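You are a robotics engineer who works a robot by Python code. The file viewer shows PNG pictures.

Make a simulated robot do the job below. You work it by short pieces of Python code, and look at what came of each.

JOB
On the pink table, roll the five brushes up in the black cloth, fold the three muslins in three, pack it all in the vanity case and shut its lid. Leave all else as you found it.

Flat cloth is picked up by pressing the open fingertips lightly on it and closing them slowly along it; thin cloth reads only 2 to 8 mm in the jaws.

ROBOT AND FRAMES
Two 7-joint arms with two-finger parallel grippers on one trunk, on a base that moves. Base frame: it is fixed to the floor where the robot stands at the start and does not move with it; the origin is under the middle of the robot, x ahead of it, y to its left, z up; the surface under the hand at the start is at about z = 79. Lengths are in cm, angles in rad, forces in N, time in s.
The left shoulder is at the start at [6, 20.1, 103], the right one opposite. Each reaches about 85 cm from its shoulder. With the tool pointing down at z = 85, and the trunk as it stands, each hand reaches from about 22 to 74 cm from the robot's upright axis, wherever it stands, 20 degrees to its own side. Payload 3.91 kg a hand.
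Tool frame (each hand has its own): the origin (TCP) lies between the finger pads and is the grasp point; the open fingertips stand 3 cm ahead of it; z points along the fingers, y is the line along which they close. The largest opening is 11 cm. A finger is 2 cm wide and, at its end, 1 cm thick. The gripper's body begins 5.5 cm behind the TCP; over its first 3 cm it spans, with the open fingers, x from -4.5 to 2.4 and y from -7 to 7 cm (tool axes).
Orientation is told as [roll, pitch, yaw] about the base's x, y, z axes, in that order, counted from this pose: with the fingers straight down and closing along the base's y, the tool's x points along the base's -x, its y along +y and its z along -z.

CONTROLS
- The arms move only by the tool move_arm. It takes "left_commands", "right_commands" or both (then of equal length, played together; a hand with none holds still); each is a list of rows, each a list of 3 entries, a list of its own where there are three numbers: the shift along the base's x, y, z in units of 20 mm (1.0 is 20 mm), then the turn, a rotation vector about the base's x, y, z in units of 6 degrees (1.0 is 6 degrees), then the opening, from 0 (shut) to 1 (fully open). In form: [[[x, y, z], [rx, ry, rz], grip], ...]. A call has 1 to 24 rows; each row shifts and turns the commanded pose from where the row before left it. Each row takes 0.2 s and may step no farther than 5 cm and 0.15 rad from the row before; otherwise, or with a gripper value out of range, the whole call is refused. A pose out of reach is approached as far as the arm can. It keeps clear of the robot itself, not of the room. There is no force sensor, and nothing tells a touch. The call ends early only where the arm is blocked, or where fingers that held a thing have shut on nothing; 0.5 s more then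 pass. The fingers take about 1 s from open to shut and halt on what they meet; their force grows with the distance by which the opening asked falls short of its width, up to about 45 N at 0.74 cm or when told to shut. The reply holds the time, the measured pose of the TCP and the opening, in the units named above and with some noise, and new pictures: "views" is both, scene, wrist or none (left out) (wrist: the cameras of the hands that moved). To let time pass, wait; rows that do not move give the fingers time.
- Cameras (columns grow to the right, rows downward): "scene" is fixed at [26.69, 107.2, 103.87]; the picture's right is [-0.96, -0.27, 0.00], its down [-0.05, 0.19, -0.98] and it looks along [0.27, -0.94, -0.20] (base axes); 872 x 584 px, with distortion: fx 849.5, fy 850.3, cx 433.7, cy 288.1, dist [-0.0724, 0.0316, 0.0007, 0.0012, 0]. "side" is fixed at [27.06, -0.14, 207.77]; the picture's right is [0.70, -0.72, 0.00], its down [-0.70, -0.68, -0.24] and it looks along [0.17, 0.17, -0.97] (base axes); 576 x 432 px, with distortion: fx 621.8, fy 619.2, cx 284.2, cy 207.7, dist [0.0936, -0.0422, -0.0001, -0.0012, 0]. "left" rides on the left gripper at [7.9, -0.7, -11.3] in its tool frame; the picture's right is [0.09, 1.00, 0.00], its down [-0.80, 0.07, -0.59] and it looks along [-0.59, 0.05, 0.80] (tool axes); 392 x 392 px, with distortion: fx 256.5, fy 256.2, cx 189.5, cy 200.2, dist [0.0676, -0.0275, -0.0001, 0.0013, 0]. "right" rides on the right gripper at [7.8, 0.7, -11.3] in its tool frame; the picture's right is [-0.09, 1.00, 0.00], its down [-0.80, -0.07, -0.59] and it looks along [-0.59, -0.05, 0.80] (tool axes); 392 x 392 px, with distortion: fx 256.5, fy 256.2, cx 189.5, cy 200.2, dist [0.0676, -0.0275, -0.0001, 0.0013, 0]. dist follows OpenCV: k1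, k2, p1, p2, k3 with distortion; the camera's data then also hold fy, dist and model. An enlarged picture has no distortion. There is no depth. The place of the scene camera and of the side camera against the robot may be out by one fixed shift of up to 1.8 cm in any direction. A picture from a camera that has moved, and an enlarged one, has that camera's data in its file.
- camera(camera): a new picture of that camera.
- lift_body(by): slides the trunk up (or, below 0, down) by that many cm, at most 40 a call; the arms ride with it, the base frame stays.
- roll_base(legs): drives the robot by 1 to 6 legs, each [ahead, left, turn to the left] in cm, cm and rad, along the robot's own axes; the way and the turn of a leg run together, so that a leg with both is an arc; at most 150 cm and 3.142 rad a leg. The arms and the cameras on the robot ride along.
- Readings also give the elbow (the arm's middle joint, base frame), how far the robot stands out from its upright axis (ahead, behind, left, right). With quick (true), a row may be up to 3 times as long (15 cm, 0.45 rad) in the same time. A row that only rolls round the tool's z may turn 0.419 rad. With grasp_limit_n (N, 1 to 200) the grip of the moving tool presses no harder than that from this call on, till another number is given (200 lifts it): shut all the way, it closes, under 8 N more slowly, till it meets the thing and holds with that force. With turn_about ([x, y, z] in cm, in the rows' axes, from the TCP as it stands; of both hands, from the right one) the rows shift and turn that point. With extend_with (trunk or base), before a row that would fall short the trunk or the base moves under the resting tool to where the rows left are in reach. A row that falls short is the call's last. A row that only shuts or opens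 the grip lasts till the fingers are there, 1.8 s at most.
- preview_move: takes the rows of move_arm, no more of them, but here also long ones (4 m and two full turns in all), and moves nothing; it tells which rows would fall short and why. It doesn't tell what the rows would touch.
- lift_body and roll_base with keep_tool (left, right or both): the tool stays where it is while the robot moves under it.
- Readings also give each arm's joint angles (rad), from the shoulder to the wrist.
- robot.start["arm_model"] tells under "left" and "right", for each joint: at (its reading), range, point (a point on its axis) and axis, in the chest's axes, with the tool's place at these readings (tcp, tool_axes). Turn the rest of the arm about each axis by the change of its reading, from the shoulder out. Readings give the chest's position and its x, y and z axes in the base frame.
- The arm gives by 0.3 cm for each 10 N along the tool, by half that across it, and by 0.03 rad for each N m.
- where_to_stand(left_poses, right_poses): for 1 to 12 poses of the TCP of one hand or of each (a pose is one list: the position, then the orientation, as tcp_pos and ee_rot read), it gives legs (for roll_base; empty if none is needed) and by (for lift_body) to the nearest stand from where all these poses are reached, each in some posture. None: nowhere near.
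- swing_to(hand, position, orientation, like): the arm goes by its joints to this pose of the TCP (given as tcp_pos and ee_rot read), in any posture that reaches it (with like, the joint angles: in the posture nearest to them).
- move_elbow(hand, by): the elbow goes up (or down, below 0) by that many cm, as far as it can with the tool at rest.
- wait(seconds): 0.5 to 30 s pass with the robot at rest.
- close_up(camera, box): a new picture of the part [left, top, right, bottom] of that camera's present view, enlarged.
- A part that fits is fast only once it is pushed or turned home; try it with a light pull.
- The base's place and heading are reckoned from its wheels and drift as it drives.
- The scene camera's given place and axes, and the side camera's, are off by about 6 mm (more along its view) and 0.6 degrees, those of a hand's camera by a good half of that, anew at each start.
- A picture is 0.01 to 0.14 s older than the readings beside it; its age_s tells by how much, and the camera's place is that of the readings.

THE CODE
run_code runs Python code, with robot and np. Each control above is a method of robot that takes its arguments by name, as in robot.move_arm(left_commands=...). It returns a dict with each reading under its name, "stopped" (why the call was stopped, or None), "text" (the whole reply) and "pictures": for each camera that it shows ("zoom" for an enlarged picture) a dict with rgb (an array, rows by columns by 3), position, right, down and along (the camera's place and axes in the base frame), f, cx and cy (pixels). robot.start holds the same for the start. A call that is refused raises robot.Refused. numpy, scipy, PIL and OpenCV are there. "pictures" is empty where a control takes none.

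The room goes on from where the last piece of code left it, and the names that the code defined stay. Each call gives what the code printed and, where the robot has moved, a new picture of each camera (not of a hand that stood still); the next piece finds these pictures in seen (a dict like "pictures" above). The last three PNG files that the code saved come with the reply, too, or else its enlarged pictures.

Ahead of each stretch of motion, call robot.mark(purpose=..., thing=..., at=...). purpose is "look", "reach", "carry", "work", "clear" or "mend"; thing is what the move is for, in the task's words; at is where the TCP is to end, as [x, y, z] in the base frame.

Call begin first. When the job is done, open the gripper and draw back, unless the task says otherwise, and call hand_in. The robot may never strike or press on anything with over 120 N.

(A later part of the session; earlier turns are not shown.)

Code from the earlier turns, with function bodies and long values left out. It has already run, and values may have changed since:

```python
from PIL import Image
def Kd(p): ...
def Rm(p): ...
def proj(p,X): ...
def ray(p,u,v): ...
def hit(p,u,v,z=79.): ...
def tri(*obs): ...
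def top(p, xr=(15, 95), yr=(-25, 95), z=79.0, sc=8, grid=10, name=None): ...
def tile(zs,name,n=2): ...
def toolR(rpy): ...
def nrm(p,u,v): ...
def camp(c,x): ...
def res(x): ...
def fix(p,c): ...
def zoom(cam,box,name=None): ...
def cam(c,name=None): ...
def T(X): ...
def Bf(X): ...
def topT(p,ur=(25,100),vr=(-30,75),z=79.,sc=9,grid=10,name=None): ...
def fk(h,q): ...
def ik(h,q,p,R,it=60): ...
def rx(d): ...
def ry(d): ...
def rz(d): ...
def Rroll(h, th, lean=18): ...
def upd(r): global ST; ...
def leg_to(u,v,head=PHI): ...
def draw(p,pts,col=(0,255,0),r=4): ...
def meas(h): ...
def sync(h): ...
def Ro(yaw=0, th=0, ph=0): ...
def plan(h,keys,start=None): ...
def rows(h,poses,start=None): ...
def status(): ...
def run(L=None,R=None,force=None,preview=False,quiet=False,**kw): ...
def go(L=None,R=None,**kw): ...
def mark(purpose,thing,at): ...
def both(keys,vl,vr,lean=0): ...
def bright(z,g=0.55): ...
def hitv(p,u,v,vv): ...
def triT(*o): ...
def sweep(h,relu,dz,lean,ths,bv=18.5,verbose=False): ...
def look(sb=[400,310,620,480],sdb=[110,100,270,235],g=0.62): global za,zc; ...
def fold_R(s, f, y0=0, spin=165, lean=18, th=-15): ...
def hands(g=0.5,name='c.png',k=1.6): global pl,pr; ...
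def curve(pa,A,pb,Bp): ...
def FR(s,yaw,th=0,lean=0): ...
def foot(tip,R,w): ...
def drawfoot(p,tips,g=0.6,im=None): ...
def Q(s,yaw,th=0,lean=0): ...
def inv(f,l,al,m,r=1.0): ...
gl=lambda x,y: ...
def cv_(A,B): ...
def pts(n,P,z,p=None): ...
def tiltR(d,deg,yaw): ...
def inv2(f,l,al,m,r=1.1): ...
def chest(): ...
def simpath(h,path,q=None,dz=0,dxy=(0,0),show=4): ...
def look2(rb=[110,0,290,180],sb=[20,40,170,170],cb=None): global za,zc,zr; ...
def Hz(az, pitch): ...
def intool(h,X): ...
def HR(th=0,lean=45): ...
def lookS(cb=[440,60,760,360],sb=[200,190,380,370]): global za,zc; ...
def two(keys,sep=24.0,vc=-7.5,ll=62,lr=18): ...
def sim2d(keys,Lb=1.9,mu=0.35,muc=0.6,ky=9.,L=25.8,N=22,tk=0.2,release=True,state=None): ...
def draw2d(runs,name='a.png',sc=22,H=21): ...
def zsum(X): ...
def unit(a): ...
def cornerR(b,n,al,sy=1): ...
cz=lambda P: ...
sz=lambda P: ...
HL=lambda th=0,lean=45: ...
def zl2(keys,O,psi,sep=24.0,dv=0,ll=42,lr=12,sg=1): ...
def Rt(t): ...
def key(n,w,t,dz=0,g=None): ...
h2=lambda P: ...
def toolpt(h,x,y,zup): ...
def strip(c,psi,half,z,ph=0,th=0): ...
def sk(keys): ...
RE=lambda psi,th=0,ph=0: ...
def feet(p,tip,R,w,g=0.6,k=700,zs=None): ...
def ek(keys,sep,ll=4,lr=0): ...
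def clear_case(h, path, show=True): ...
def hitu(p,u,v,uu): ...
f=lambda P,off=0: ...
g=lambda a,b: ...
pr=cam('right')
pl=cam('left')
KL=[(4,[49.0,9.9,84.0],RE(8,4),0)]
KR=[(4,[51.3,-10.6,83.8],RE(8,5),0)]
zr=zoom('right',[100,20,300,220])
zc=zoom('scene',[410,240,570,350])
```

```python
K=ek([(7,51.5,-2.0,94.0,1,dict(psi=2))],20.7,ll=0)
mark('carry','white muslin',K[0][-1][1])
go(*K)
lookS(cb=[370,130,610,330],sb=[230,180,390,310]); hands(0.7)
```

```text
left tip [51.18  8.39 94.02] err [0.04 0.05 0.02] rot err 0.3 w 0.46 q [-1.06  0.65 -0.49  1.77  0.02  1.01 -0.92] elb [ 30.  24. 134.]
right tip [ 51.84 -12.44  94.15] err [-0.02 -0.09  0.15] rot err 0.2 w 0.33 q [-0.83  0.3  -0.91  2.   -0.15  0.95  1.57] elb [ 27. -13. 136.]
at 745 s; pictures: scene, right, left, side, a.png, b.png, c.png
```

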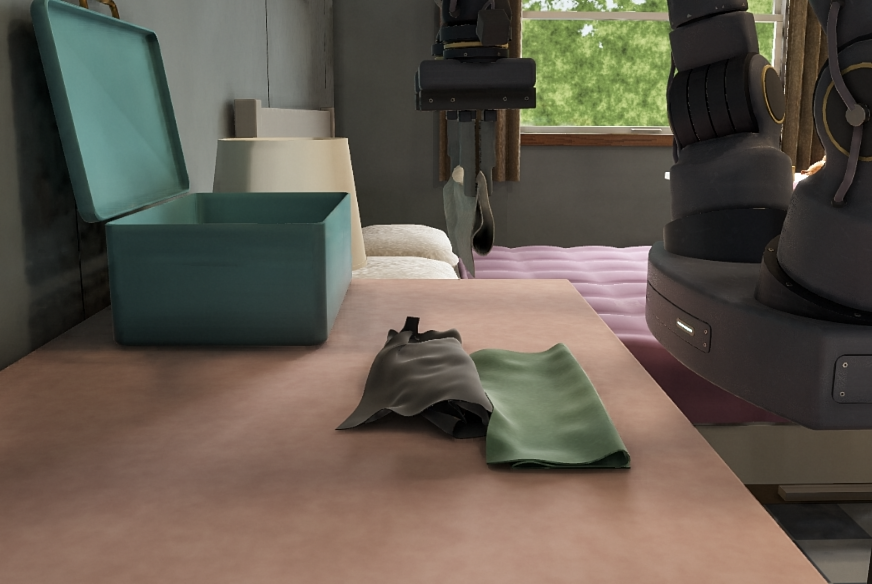

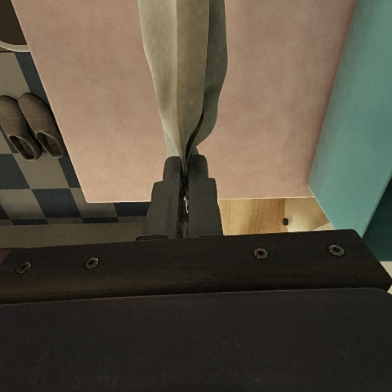

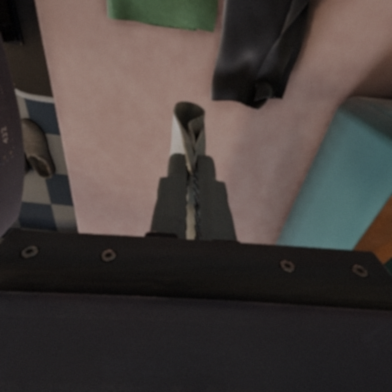

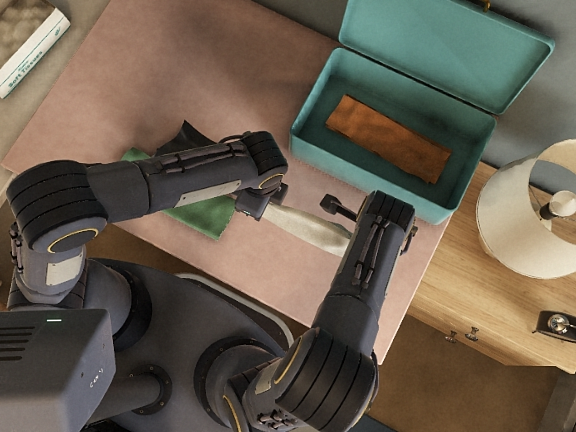

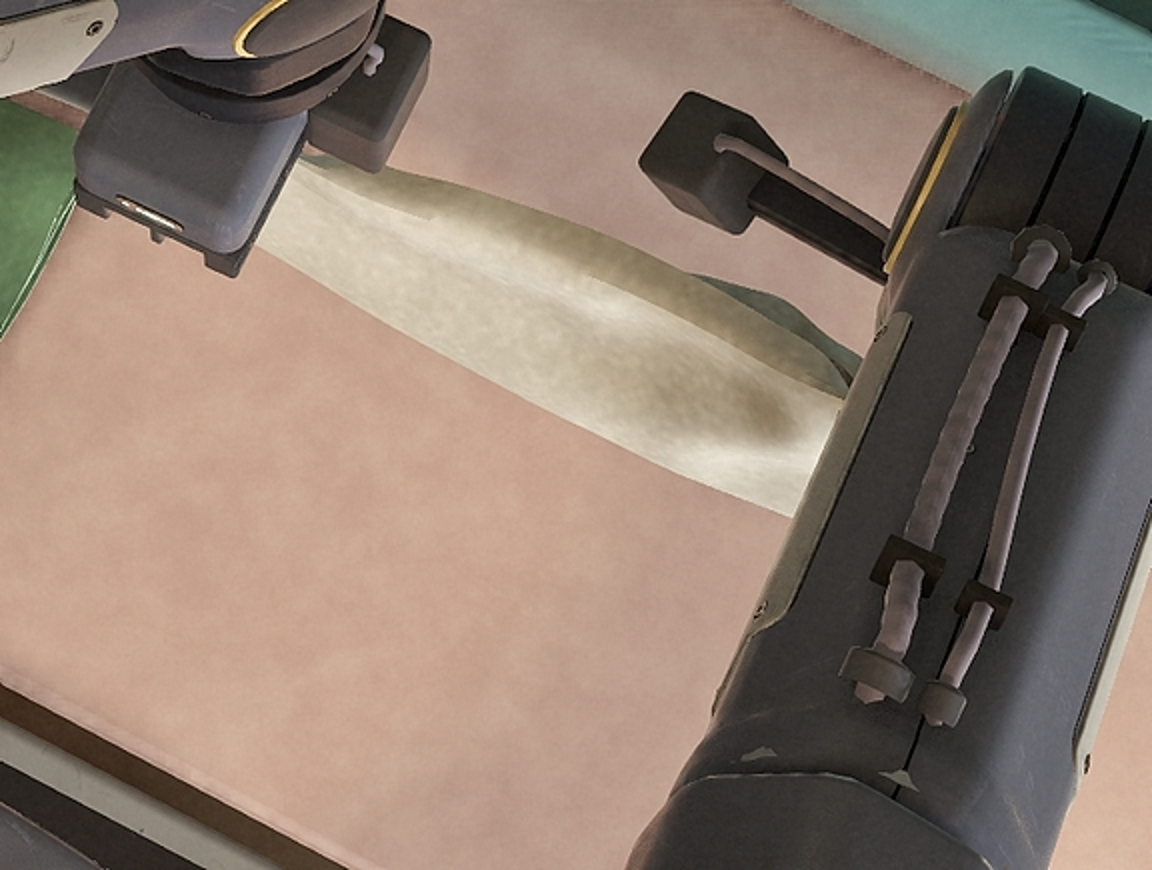

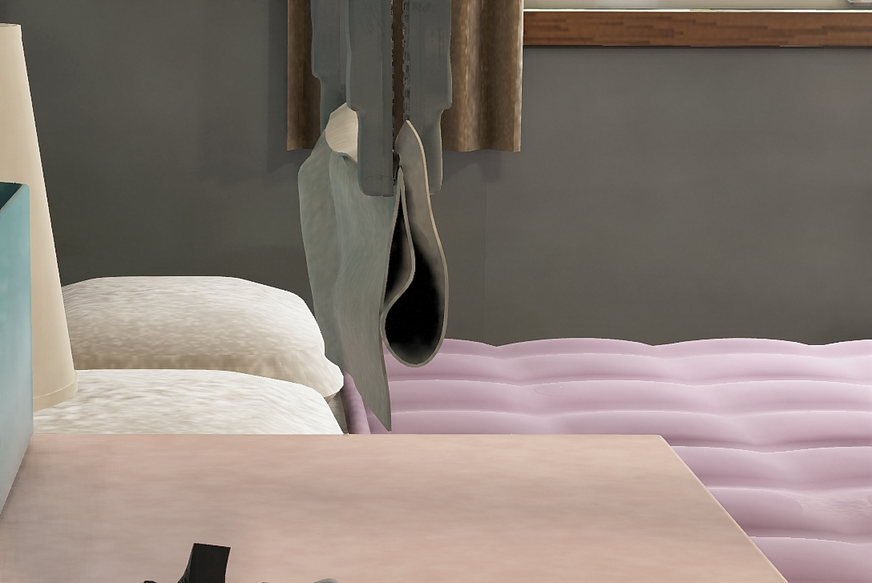

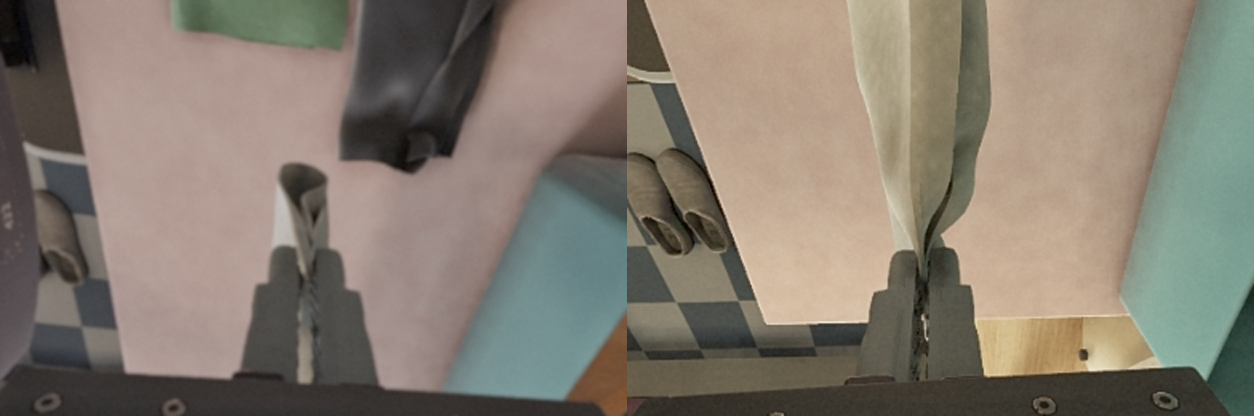

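```python
K=ek([(4,57,-4.5,102.0,-3),(5,68.5,-6.5,102.0,-5),(5,69.4,-6.5,92.0,0),(3,69.4,-6.5,89.0,2)],20.9,ll=3)
Kb=ek([(3,69.9,-6.5,87.3,3),(3,71.9,-6.5,85.9,3),(4,74.7,-6.5,83.9,2),(4,76.6,-6.5,82.1,0)],21.0,ll=3)
Kc=ek([(4,77.7,-6.5,82.2,-2,dict(g=2.6)),(2,78.2,-6.5,84.5,-4,dict(g=2.8)),(4,77,-6.5,95,-6,dict(g=3.2))],21.0,ll=3)
for h,i in(('left',0),('right',1)):
    P=plan(h,K[i]+Kb[i]+Kc[i]); simpath(h,P,show=5); c=clear_case(h,P); assert c.min()>0.9
mark('carry','white muslin',K[0][-1][1])
go(*K)
lookS(cb=[0,0,436,292],sb=[270,20,530,240]); hands(0.5)
```

```text
4 [ 59.   5. 102.] q [-1.    0.65 -0.49  1.44  0.01  1.22 -1.01] e 0.000 elb [ 33.  23. 134.] wr [ 58.   7. 125.]
9 [ 69.   4. 101.] q [-0.81  0.89 -0.46  1.04  0.07  1.34 -1.11] e 0.001 elb [ 40.  19. 129.] wr [ 67.   5. 125.]
14 [69.  4. 91.] q [-0.72  1.04 -0.42  1.09  0.12  1.2  -1.15] e 0.000 elb [ 43.  18. 125.] wr [ 70.   5. 114.]
19 [70.  4. 87.] q [-0.68  1.11 -0.4   1.05  0.13  1.19 -1.17] e 0.000 elb [ 45.  17. 123.] wr [ 71.   5. 111.]
24 [73.  4. 85.] q [-0.61  1.23 -0.4   0.88  0.14  1.23 -1.19] e 0.001 elb [ 48.  17. 119.] wr [ 74.   5. 108.]
29 [76.  4. 82.] q [-0.56  1.33 -0.4   0.75  0.14  1.22 -1.2 ] e 0.000 elb [ 49.  17. 116.] wr [ 76.   5. 106.]
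34 [78.  4. 82.] q [-0.55  1.34 -0.41  0.71  0.13  1.19 -1.2 ] e 0.000 elb [ 49.  16. 116.] wr [ 77.   5. 106.]
39 [77.  4. 93.] q [-0.63  1.17 -0.44  0.73  0.1   1.31 -1.18] e 0.000 elb [ 47.  17. 121.] wr [ 75.   5. 116.]
40 [77.  4. 95.] q [-0.65  1.14 -0.44  0.73  0.1   1.33 -1.17] e 0.000 elb [ 46.  17. 122.] wr [ 75.   5. 118.]
left clearance front/back/left/right/lid [ 0.7  4.5  3.3 23.8  5.3] rows [17 35 32 32 35]
Traceback (most recent call last):
  File "code290", line 5, in <module>
    P=plan(h,K[i]+Kb[i]+Kc[i]); simpath(h,P,show=5); c=clear_case(h,P); assert c.min()>0.9
                                                                               ^^^^^^^^^^^
AssertionError
at 745 s; pictures: none, as the robot has not moved
```

```python
K=ek([(4,57,-4.5,102.0,-3),(5,69.0,-6.5,102.0,-3),(5,70.0,-6.5,92.0,4),(3,70.0,-6.5,89.0,6)],20.9,ll=3)
Kb=ek([(3,70.4,-6.5,87.3,6),(3,72.2,-6.5,85.9,5),(4,74.9,-6.5,83.9,2),(4,76.7,-6.5,82.1,0)],21.0,ll=3)
for h,i in(('left',0),('right',1)):
    P=plan(h,K[i]+Kb[i]+Kc[i]); simpath(h,P,show=10); c=clear_case(h,P); assert c.min()>0.9
mark('carry','white muslin',K[0][-1][1])
go(*K)
lookS(cb=[0,0,436,292],sb=[270,20,530,240]); hands(0.5)
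```

```text
9 [ 69.   4. 101.] q [-0.78  0.93 -0.45  0.96  0.09  1.41 -1.12] e 0.001 elb [ 41.  19. 128.] wr [ 69.   5. 125.]
19 [70.  4. 87.] q [-0.64  1.16 -0.4   0.95  0.15  1.28 -1.18] e 0.000 elb [ 46.  17. 122.] wr [ 73.   5. 111.]
29 [76.  4. 82.] q [-0.56  1.33 -0.41  0.74  0.14  1.22 -1.2 ] e 0.000 elb [ 49.  16. 116.] wr [ 77.   5. 106.]
39 [77.  4. 93.] q [-0.63  1.17 -0.44  0.73  0.11  1.31 -1.18] e 0.000 elb [ 47.  17. 121.] wr [ 75.   5. 116.]
40 [77.  4. 95.] q [-0.65  1.14 -0.45  0.73  0.1   1.33 -1.17] e 0.000 elb [ 46.  17. 122.] wr [ 75.   5. 118.]
left clearance front/back/left/right/lid [ 1.5  4.5  3.3 23.8  5.3] rows [17 35 32 32 35]
9 [ 69. -17. 101.] q [-0.52  0.63 -0.83  1.25  0.1   1.33  1.36] e 0.000 elb [ 39. -11. 131.] wr [ 69. -17. 125.]
19 [ 70. -17.  87.] q [-0.34  0.89 -0.75  1.26  0.2   1.19  1.31] e 0.000 elb [ 46. -10. 125.] wr [ 73. -17. 111.]
29 [ 76. -17.  82.] q [-0.23  1.04 -0.69  1.08  0.26  1.09  1.31] e 0.000 elb [ 50. -10. 120.] wr [ 77. -17. 106.]
39 [ 77. -17.  93.] q [-0.33  0.87 -0.74  1.07  0.22  1.18  1.33] e 0.000 elb [ 46. -10. 126.] wr [ 75. -17. 116.]
40 [ 77. -17.  95.] q [-0.35  0.84 -0.75  1.07  0.21  1.21  1.33] e 0.000 elb [ 45. -10. 126.] wr [ 75. -17. 118.]
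right clearance front/back/left/right/lid [ 1.5  4.5 17.7  2.4  5.3] rows [17 35 32 32 35]
left tip [70.03  3.91 88.97] err [ 0.03 -0.04 -0.03] rot err 0.4 w 0.46 q [-0.66  1.18 -0.41  0.89  0.16  1.33 -1.16] elb [ 45.  18. 121.]
right tip [ 70.05 -17.03  89.07] err [ 0.05 -0.08  0.07] rot err 0.2 w 0.33 q [-0.29  0.87 -0.72  1.22  0.18  1.22  1.31] elb [ 45.  -9. 126.]
at 749 s; pictures: scene, right, left, side, a.png, b.png, c.png
```

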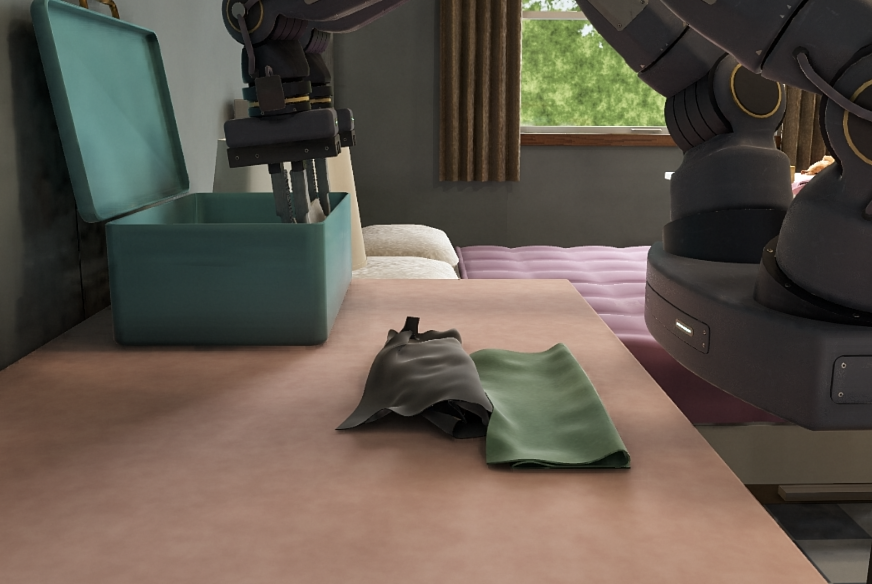

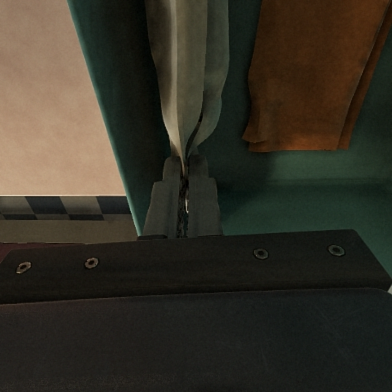

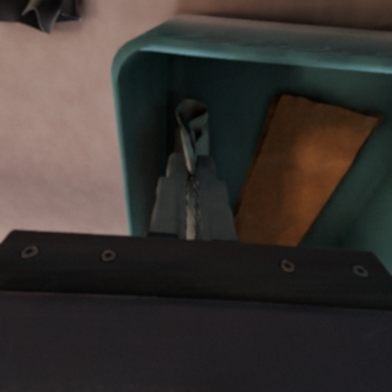

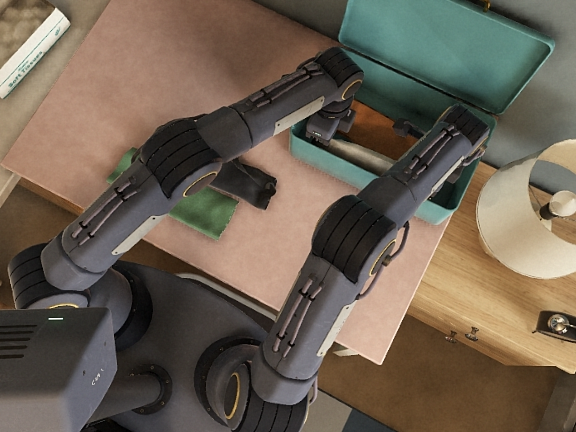

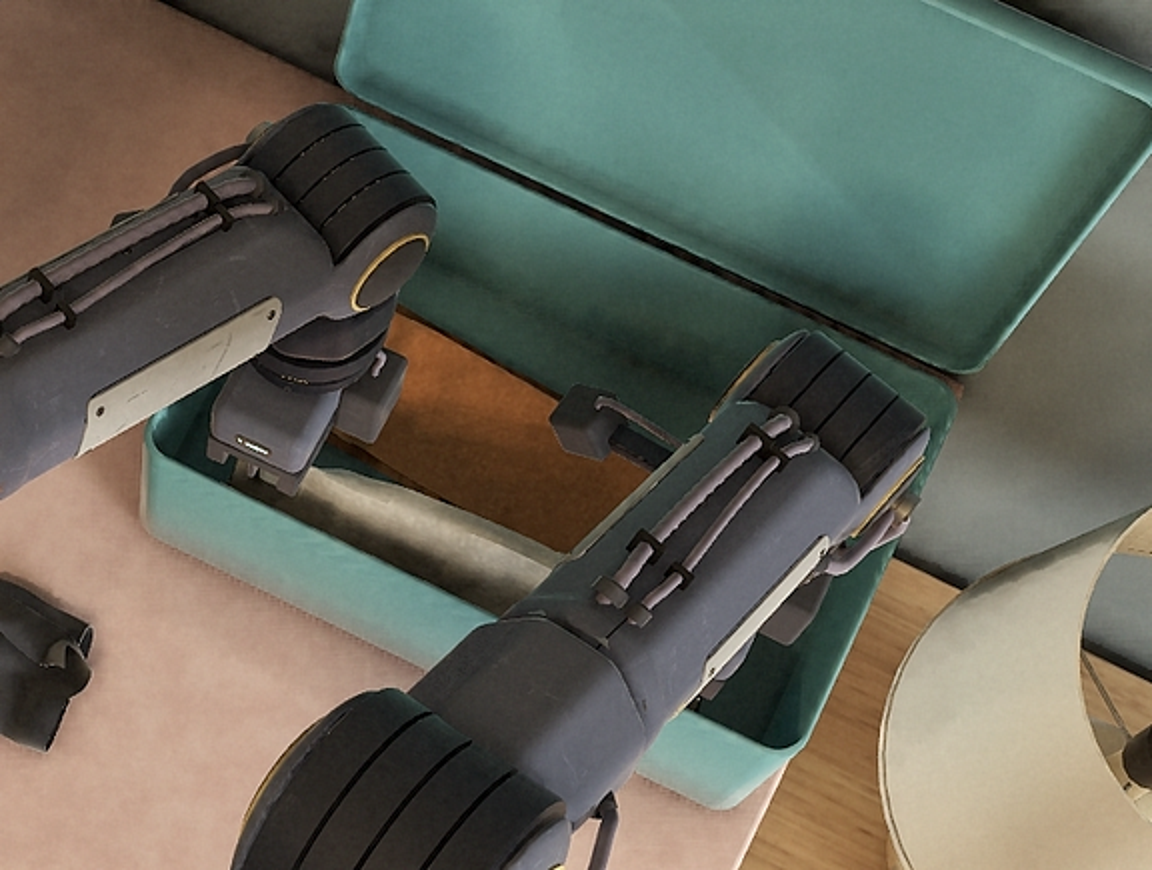

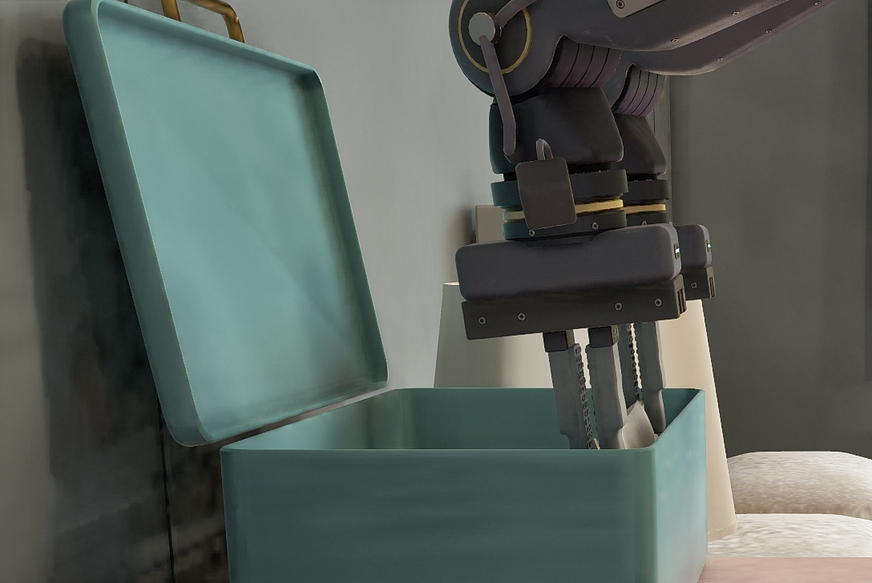

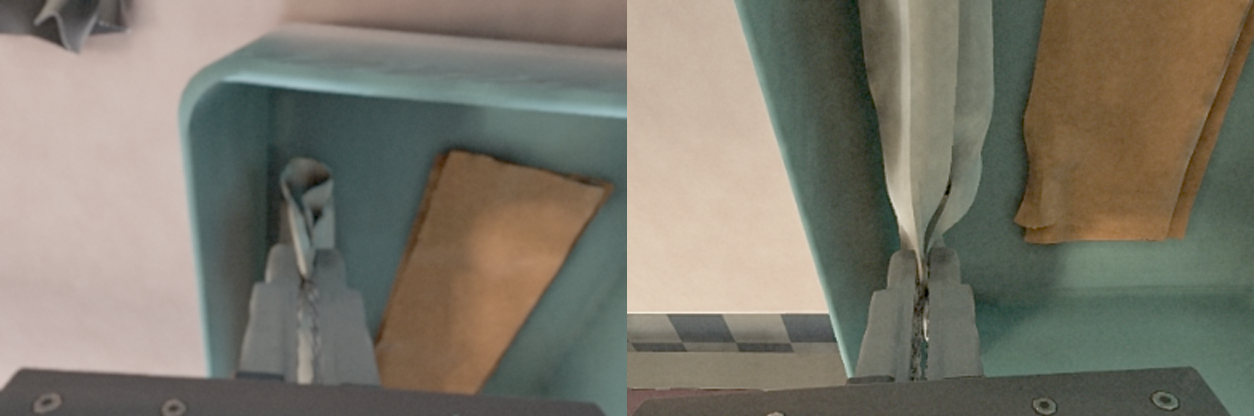

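```python
mark('carry','white muslin',Kb[0][-1][1])
go(*Kb)
za=zoom('side',[300,90,440,200]); Image.fromarray(bright(za,0.55)).resize((1152,870),Image.BICUBIC).save('a.png')
hands(0.5)
pts('near edge R',[(0,0)],80,pr)
```

```text
left tip [76.72  4.03 82.03] err [ 0.02  0.03 -0.07] rot err 0.4 w 0.46 q [-0.54  1.41 -0.41  0.62  0.13  1.26 -1.18] elb [ 49.  17. 114.]
right tip [ 76.73 -17.15  82.23] err [ 0.03 -0.15  0.13] rot err 0.3 w 0.33 q [-0.17  1.07 -0.65  1.02  0.25  1.09  1.31] elb [ 50. -10. 120.]
near edge R [(68.2, -8.0)]
at 752 s; pictures: scene, right, left, side, a.png, c.png
```

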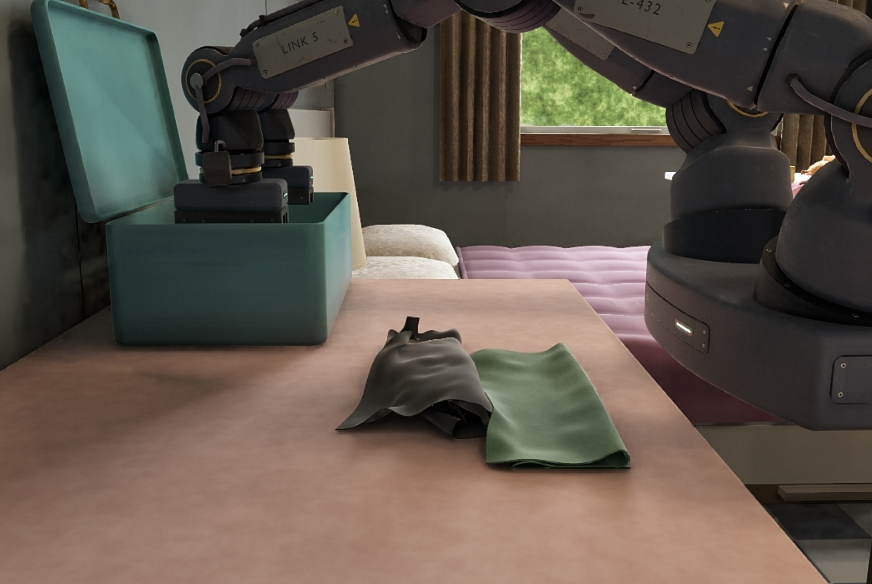

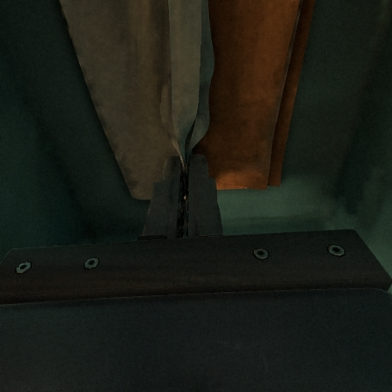

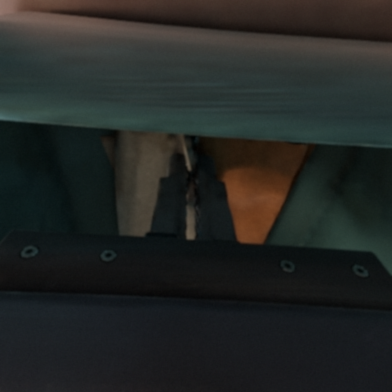

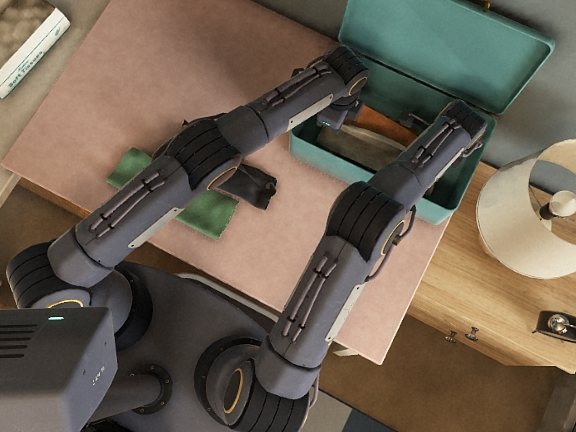

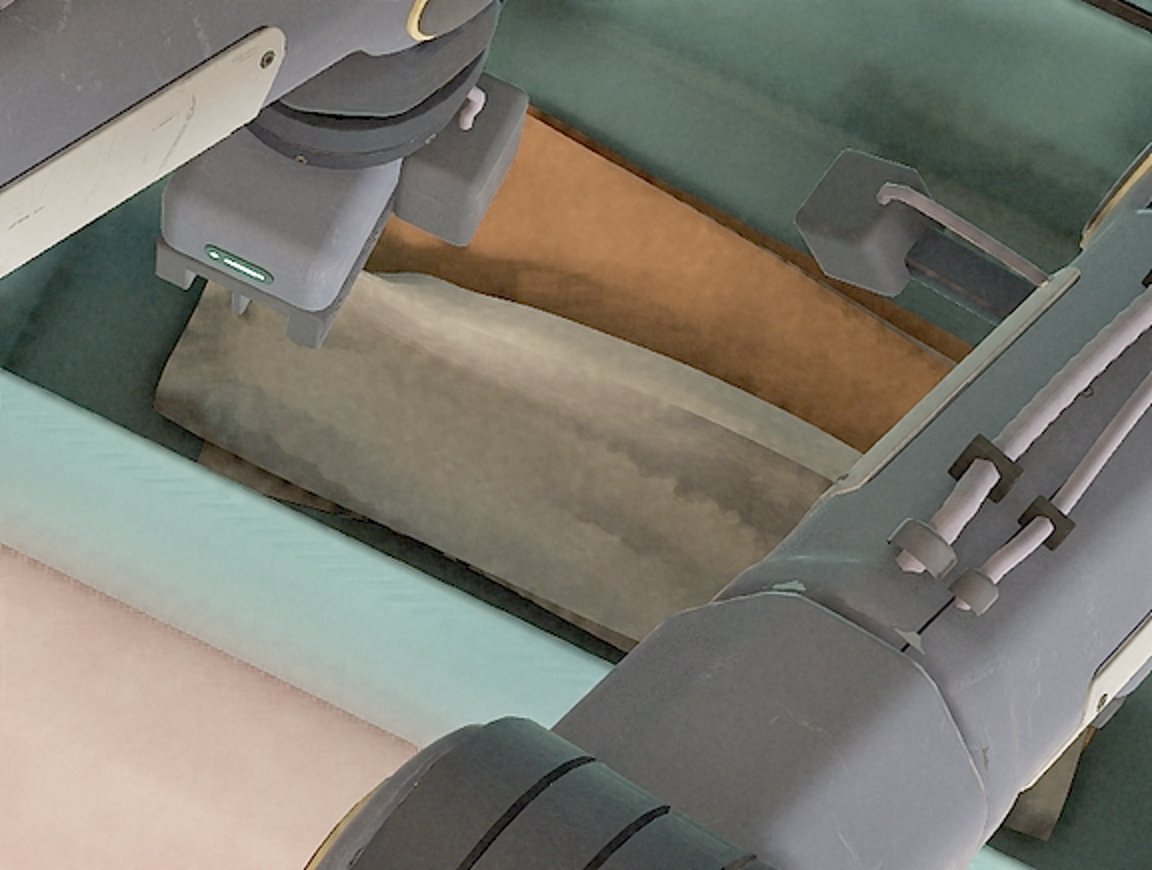

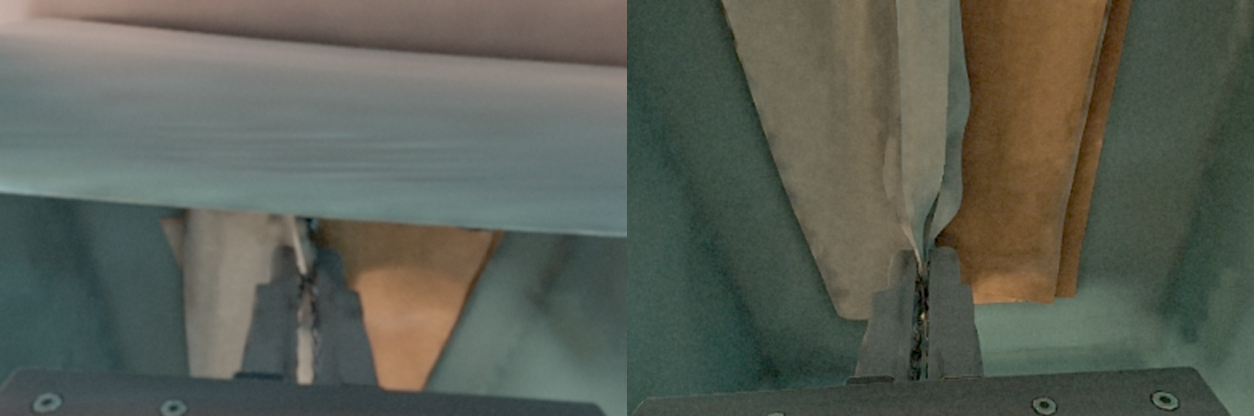

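```python
Kc=ek([(1,76.9,-6.5,81.8,0),(4,77.9,-6.5,81.9,-2,dict(g=2.6)),(2,78.4,-6.5,84.5,-4,dict(g=2.8)),(4,76.5,-6.0,95,-6,dict(g=3.2))],21.0,ll=3)
for h,i in(('left',0),('right',1)):
    P=plan(h,Kc[i]); c=clear_case(h,P); assert c.min()>0.9
mark('clear','white muslin',Kc[0][-1][1])
go(*Kc)
za=zoom('side',[290,70,470,210]); Image.fromarray(bright(za,0.55)).resize((1152,870),Image.BICUBIC).save('a.png')
hands(0.5)
```

```text
left clearance front/back/left/right/lid [ 3.9  4.3  3.  23.8  5. ] rows [0 5 2 2 5]
right clearance front/back/left/right/lid [ 3.9  4.3 17.6  2.3  5.1] rows [0 5 2 2 5]
left tip [76.56  4.51 95.02] err [0.06 0.01 0.02] rot err 0.2 w 3.26 q [-0.63  1.18 -0.42  0.69  0.08  1.35 -1.16] elb [ 46.  18. 122.]
right tip [ 76.47 -16.59  95.09] err [-0.03 -0.09  0.09] rot err 0.2 w 3.03 q [-0.31  0.85 -0.73  1.07  0.22  1.2   1.32] elb [ 45.  -9. 127.]
at 755 s; pictures: scene, right, left, side, a.png, c.png
```

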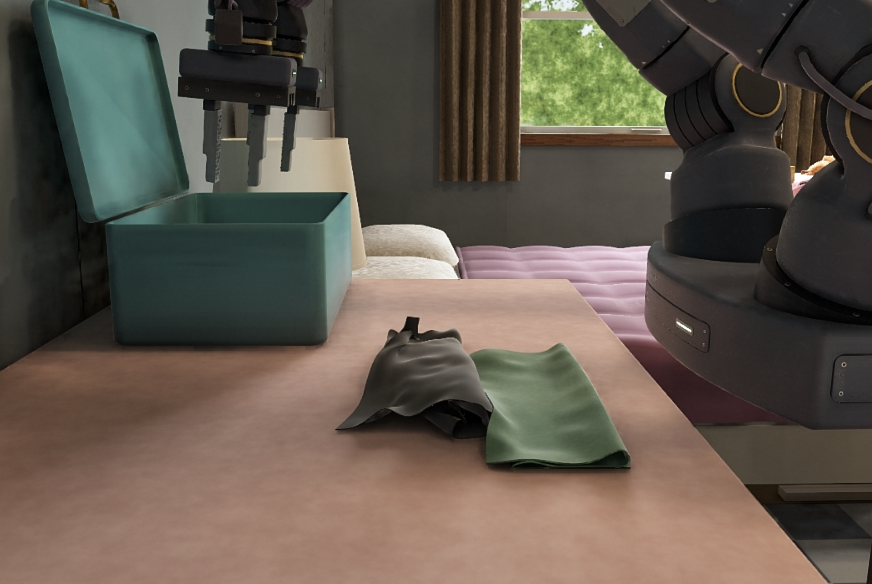

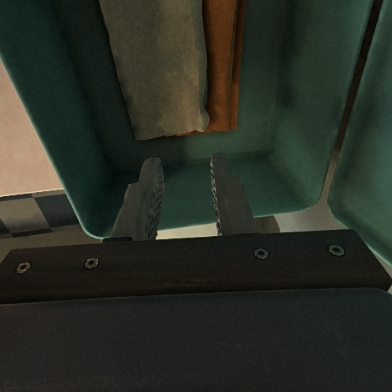

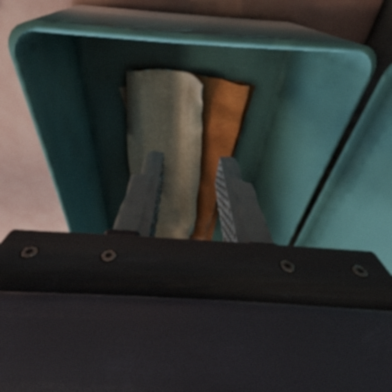

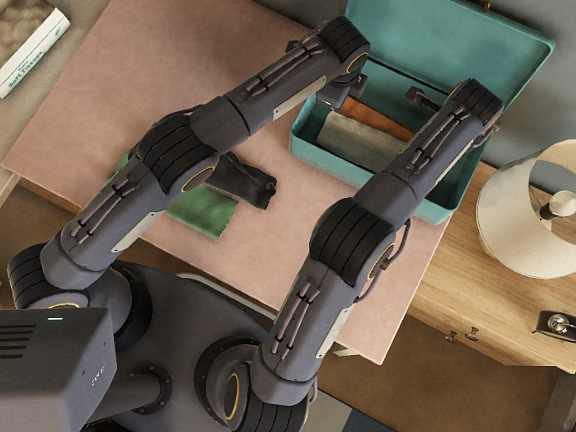

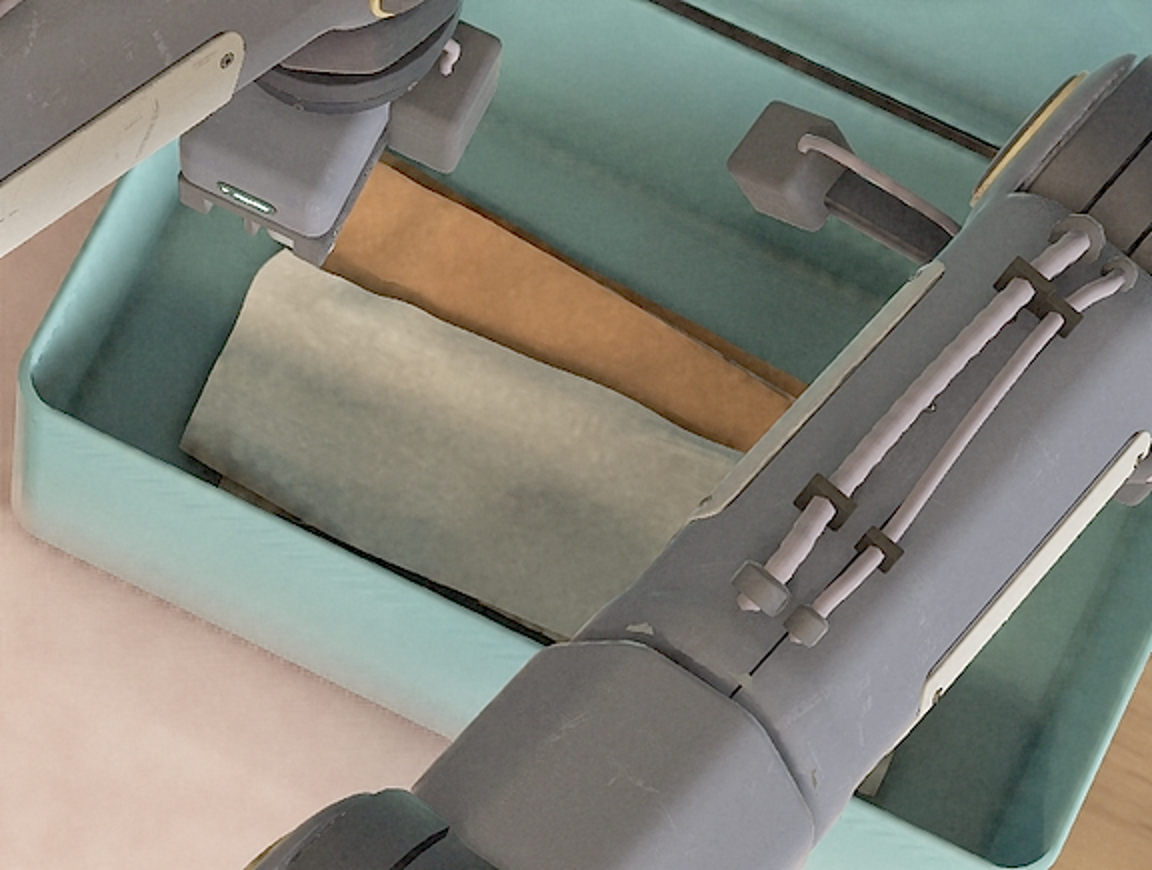

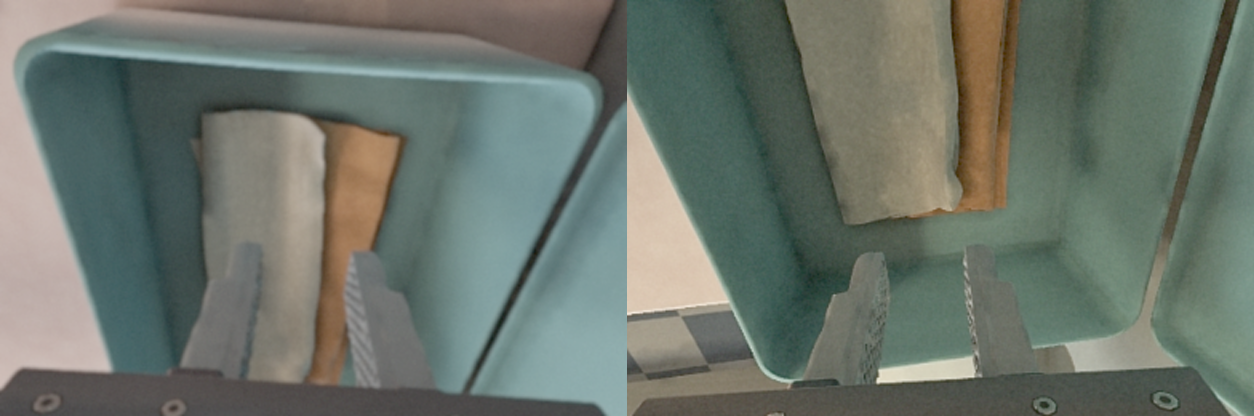

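```python
pts('white R',[(135,140),(205,130),(100,3),(203,3)],80.4,pr); pts('white L',[(126,71),(203,80),(120,87),(131,170),(200,180)],80.4,pl)
K=ek([(4,66,4,97,-3,dict(g=3.6,sep=22)),(7,52,25.5,91,0,dict(g=3.8,sep=22.4)),(3,50.8,28.0,85.5,0,dict(g=3.8,sep=22.4))],22.4,ll=0)
for h,i in(('left',0),('right',1)):
    P=plan(h,K[i]); simpath(h,P,show=4); c=clear_case(h,P); assert c.min()>0.9
mark('reach','green muslin',K[0][-1][1])
go(*K)
pr=cam('right'); pl=cam('left')
zr=zoom('right',[60,10,280,230]); zl=zoom('left',[60,10,280,230])
tile([feet(zl,[50.8,39.2,79.2],RE(0,4),3.8),feet(zr,[50.8,16.8,79.2],RE(0,4),3.8,g=0.5)],'c.png')
lookS(cb=[420,320,660,490],sb=[90,120,280,260])
```

```text
white R [(71.4, -20.1), (79.7, -19.9), (71.2, -7.6), (80.1, -8.4)]
white L [(71.5, 6.3), (79.2, 5.9), (70.8, 4.8), (71.3, -5.1), (80.3, -6.5)]
3 [66. 15. 97.] q [-0.76  0.7  -0.51  1.43 -0.02  1.14 -1.23] e 0.000 elb [ 37.  25. 132.] wr [ 65.  15. 120.]
7 [56. 29. 95.] q [-0.71  0.34 -0.64  1.91 -0.17  0.96 -1.38] e 0.000 elb [ 30.  34. 135.] wr [ 56.  29. 118.]
11 [51. 38. 89.] q [-0.51  0.27 -0.73  2.1  -0.22  0.77 -1.62] e 0.000 elb [ 30.  37. 135.] wr [ 51.  38. 113.]
13 [51. 39. 86.] q [-0.39  0.36 -0.71  2.14 -0.16  0.63 -1.72] e 0.000 elb [ 33.  36. 134.] wr [ 51.  39. 109.]
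left clearance front/back/left/right/lid [ 4.7 11.4  4.4 29.5 11.5] rows [1 0 1 0 0]
3 [66. -7. 97.] q [-0.76  0.63 -0.83  1.53  0.09  1.11  1.57] e 0.000 elb [ 36.  -7. 133.] wr [ 65.  -7. 120.]
7 [56.  7. 95.] q [-1.13  0.66 -0.79  1.76  0.13  1.01  1.91] e 0.000 elb [ 31.  -2. 134.] wr [ 56.   7. 118.]
11 [51. 15. 89.] q [-1.23  0.83 -0.68  1.79  0.25  0.9   2.07] e 0.000 elb [ 30.   4. 132.] wr [ 51.  15. 113.]
13 [51. 17. 86.] q [-1.22  0.91 -0.63  1.8   0.29  0.81  2.07] e 0.000 elb [ 31.   6. 131.] wr [ 51.  17. 109.]
right clearance front/back/left/right/lid [ 4.7 11.4  8.5  8.9 11.5] rows [1 0 7 0 0]
left tip [50.83 39.24 85.58] err [0.03 0.04 0.08] rot err 0.5 w 3.86 q [-0.42  0.4  -0.71  2.12 -0.14  0.62 -1.7 ] elb [ 32.  37. 134.]
right tip [50.77 16.67 85.61] err [-0.03 -0.13  0.11] rot err 0.5 w 3.83 q [-1.16  0.91 -0.61  1.82  0.28  0.78  2.05] elb [ 31.   7. 131.]
at 759 s; pictures: scene, right, left, side, c.png, a.png, b.png
```

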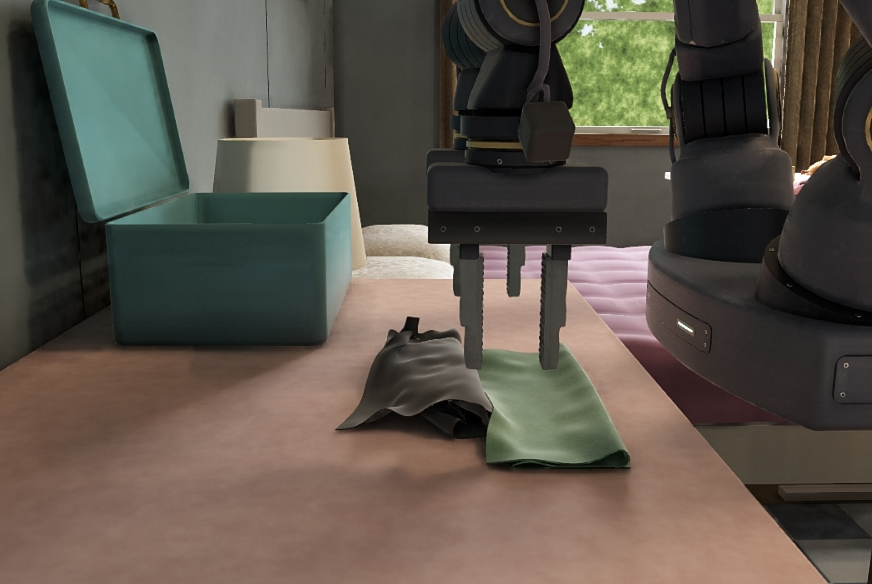

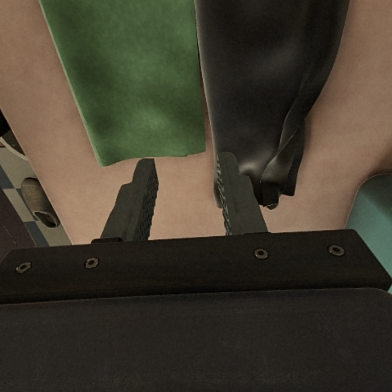

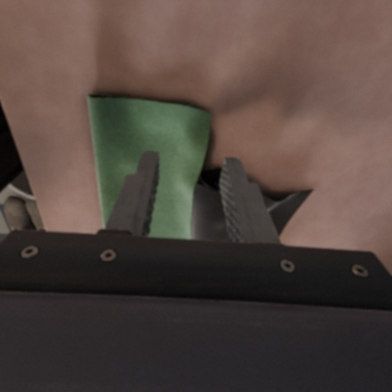

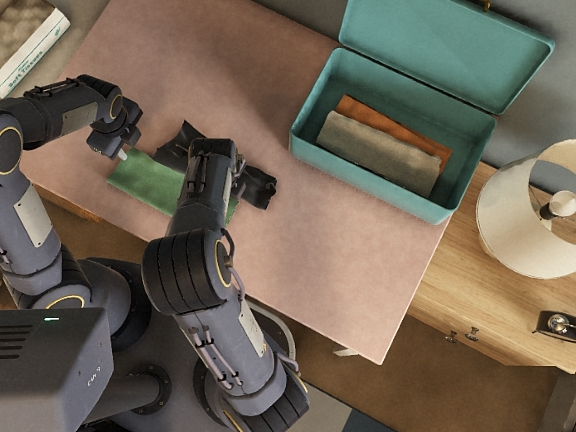

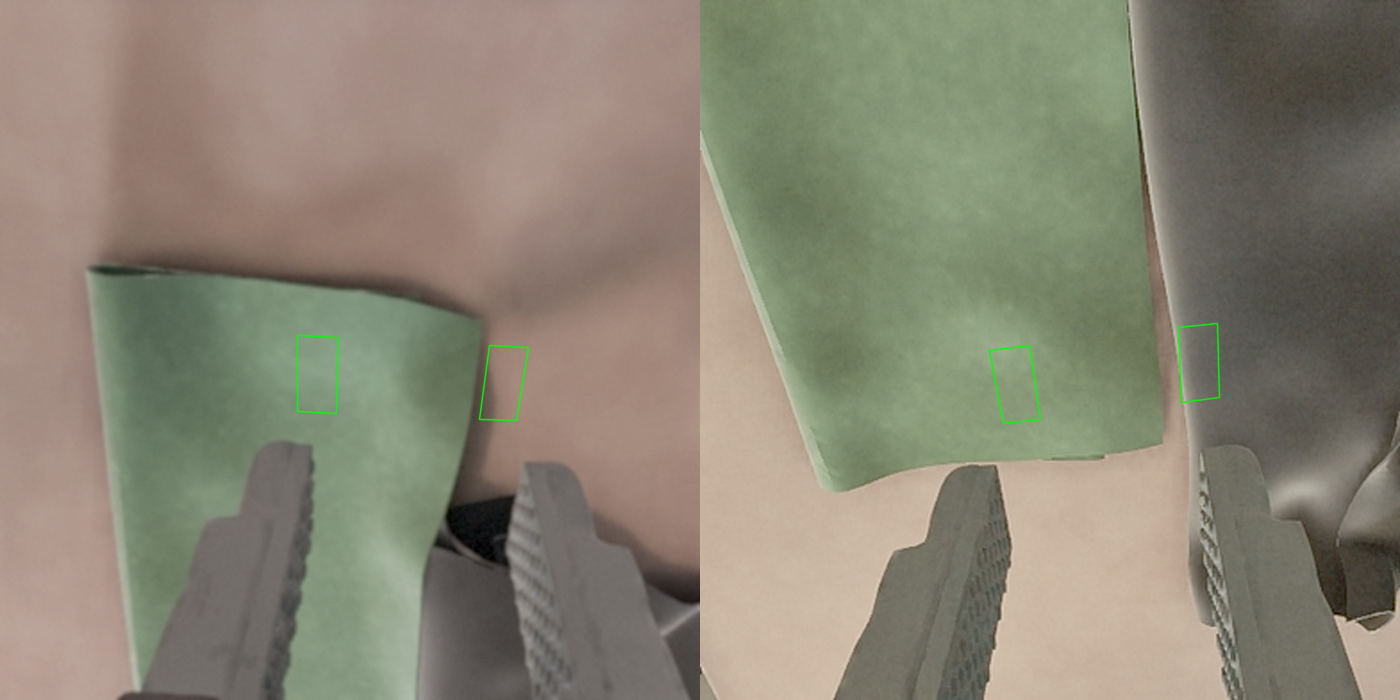

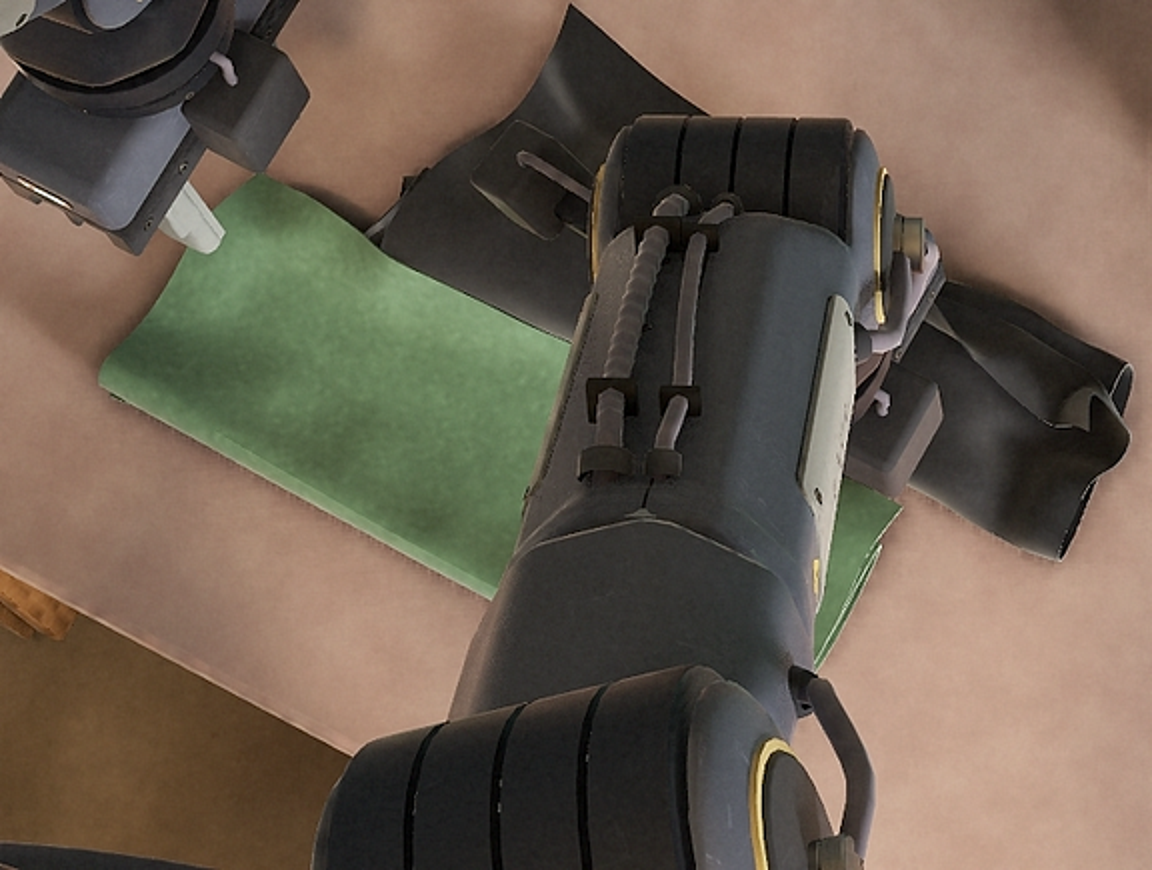

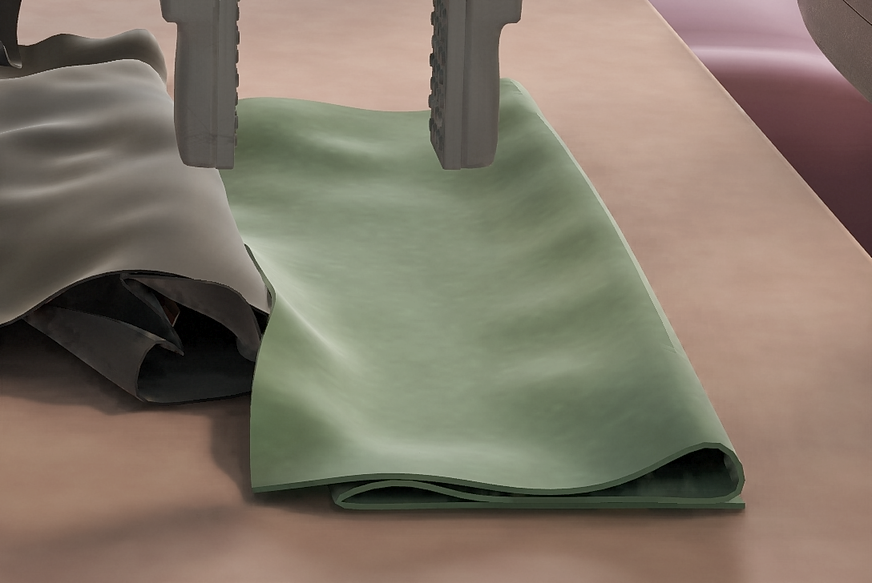

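```python
KL=[(4,[50.0,39.2,81.6],RE(0,-15),2.3),(3,[49.9,39.2,79.75],RE(0,-17),2.3),(6,[49.0,39.2,79.75],RE(0,-12),4.0)]
KR=[(4,[49.9,16.95,81.6],RE(0,-15),2.3),(3,[49.8,16.95,79.68],RE(0,-17),2.3),(6,[49.0,16.95,79.68],RE(0,-12),3.9)]
mark('reach','green muslin',KL[-1][1])
go(KL,KR)
pr=cam('right'); pl=cam('left')
zr=zoom('right',[100,60,280,240]); zl=zoom('left',[100,60,280,240])
tile([feet(zl,[49.1,39.2,79.2],RE(0,4),4.0),feet(zr,[49.1,16.95,79.2],RE(0,4),3.9,g=0.5)],'c.png')
zc=zoom('scene',[440,320,680,490]); Image.fromarray(bright(zc,0.7)).save('b.png')
```

```text
left tip [49.11 39.25 80.  ] err [0.11 0.05 0.25] rot err 0.4 w 3.94 q [-0.23  0.47 -0.61  2.36 -0.14  0.08 -1.75] elb [ 35.  39. 132.]
right tip [49.07 16.84 79.93] err [ 0.07 -0.11  0.25] rot err 0.3 w 3.83 q [-1.28  1.02 -0.59  2.01  0.33  0.36  2.13] elb [ 29.  11. 129.]
at 762 s; pictures: scene, right, left, side, c.png, b.png
```

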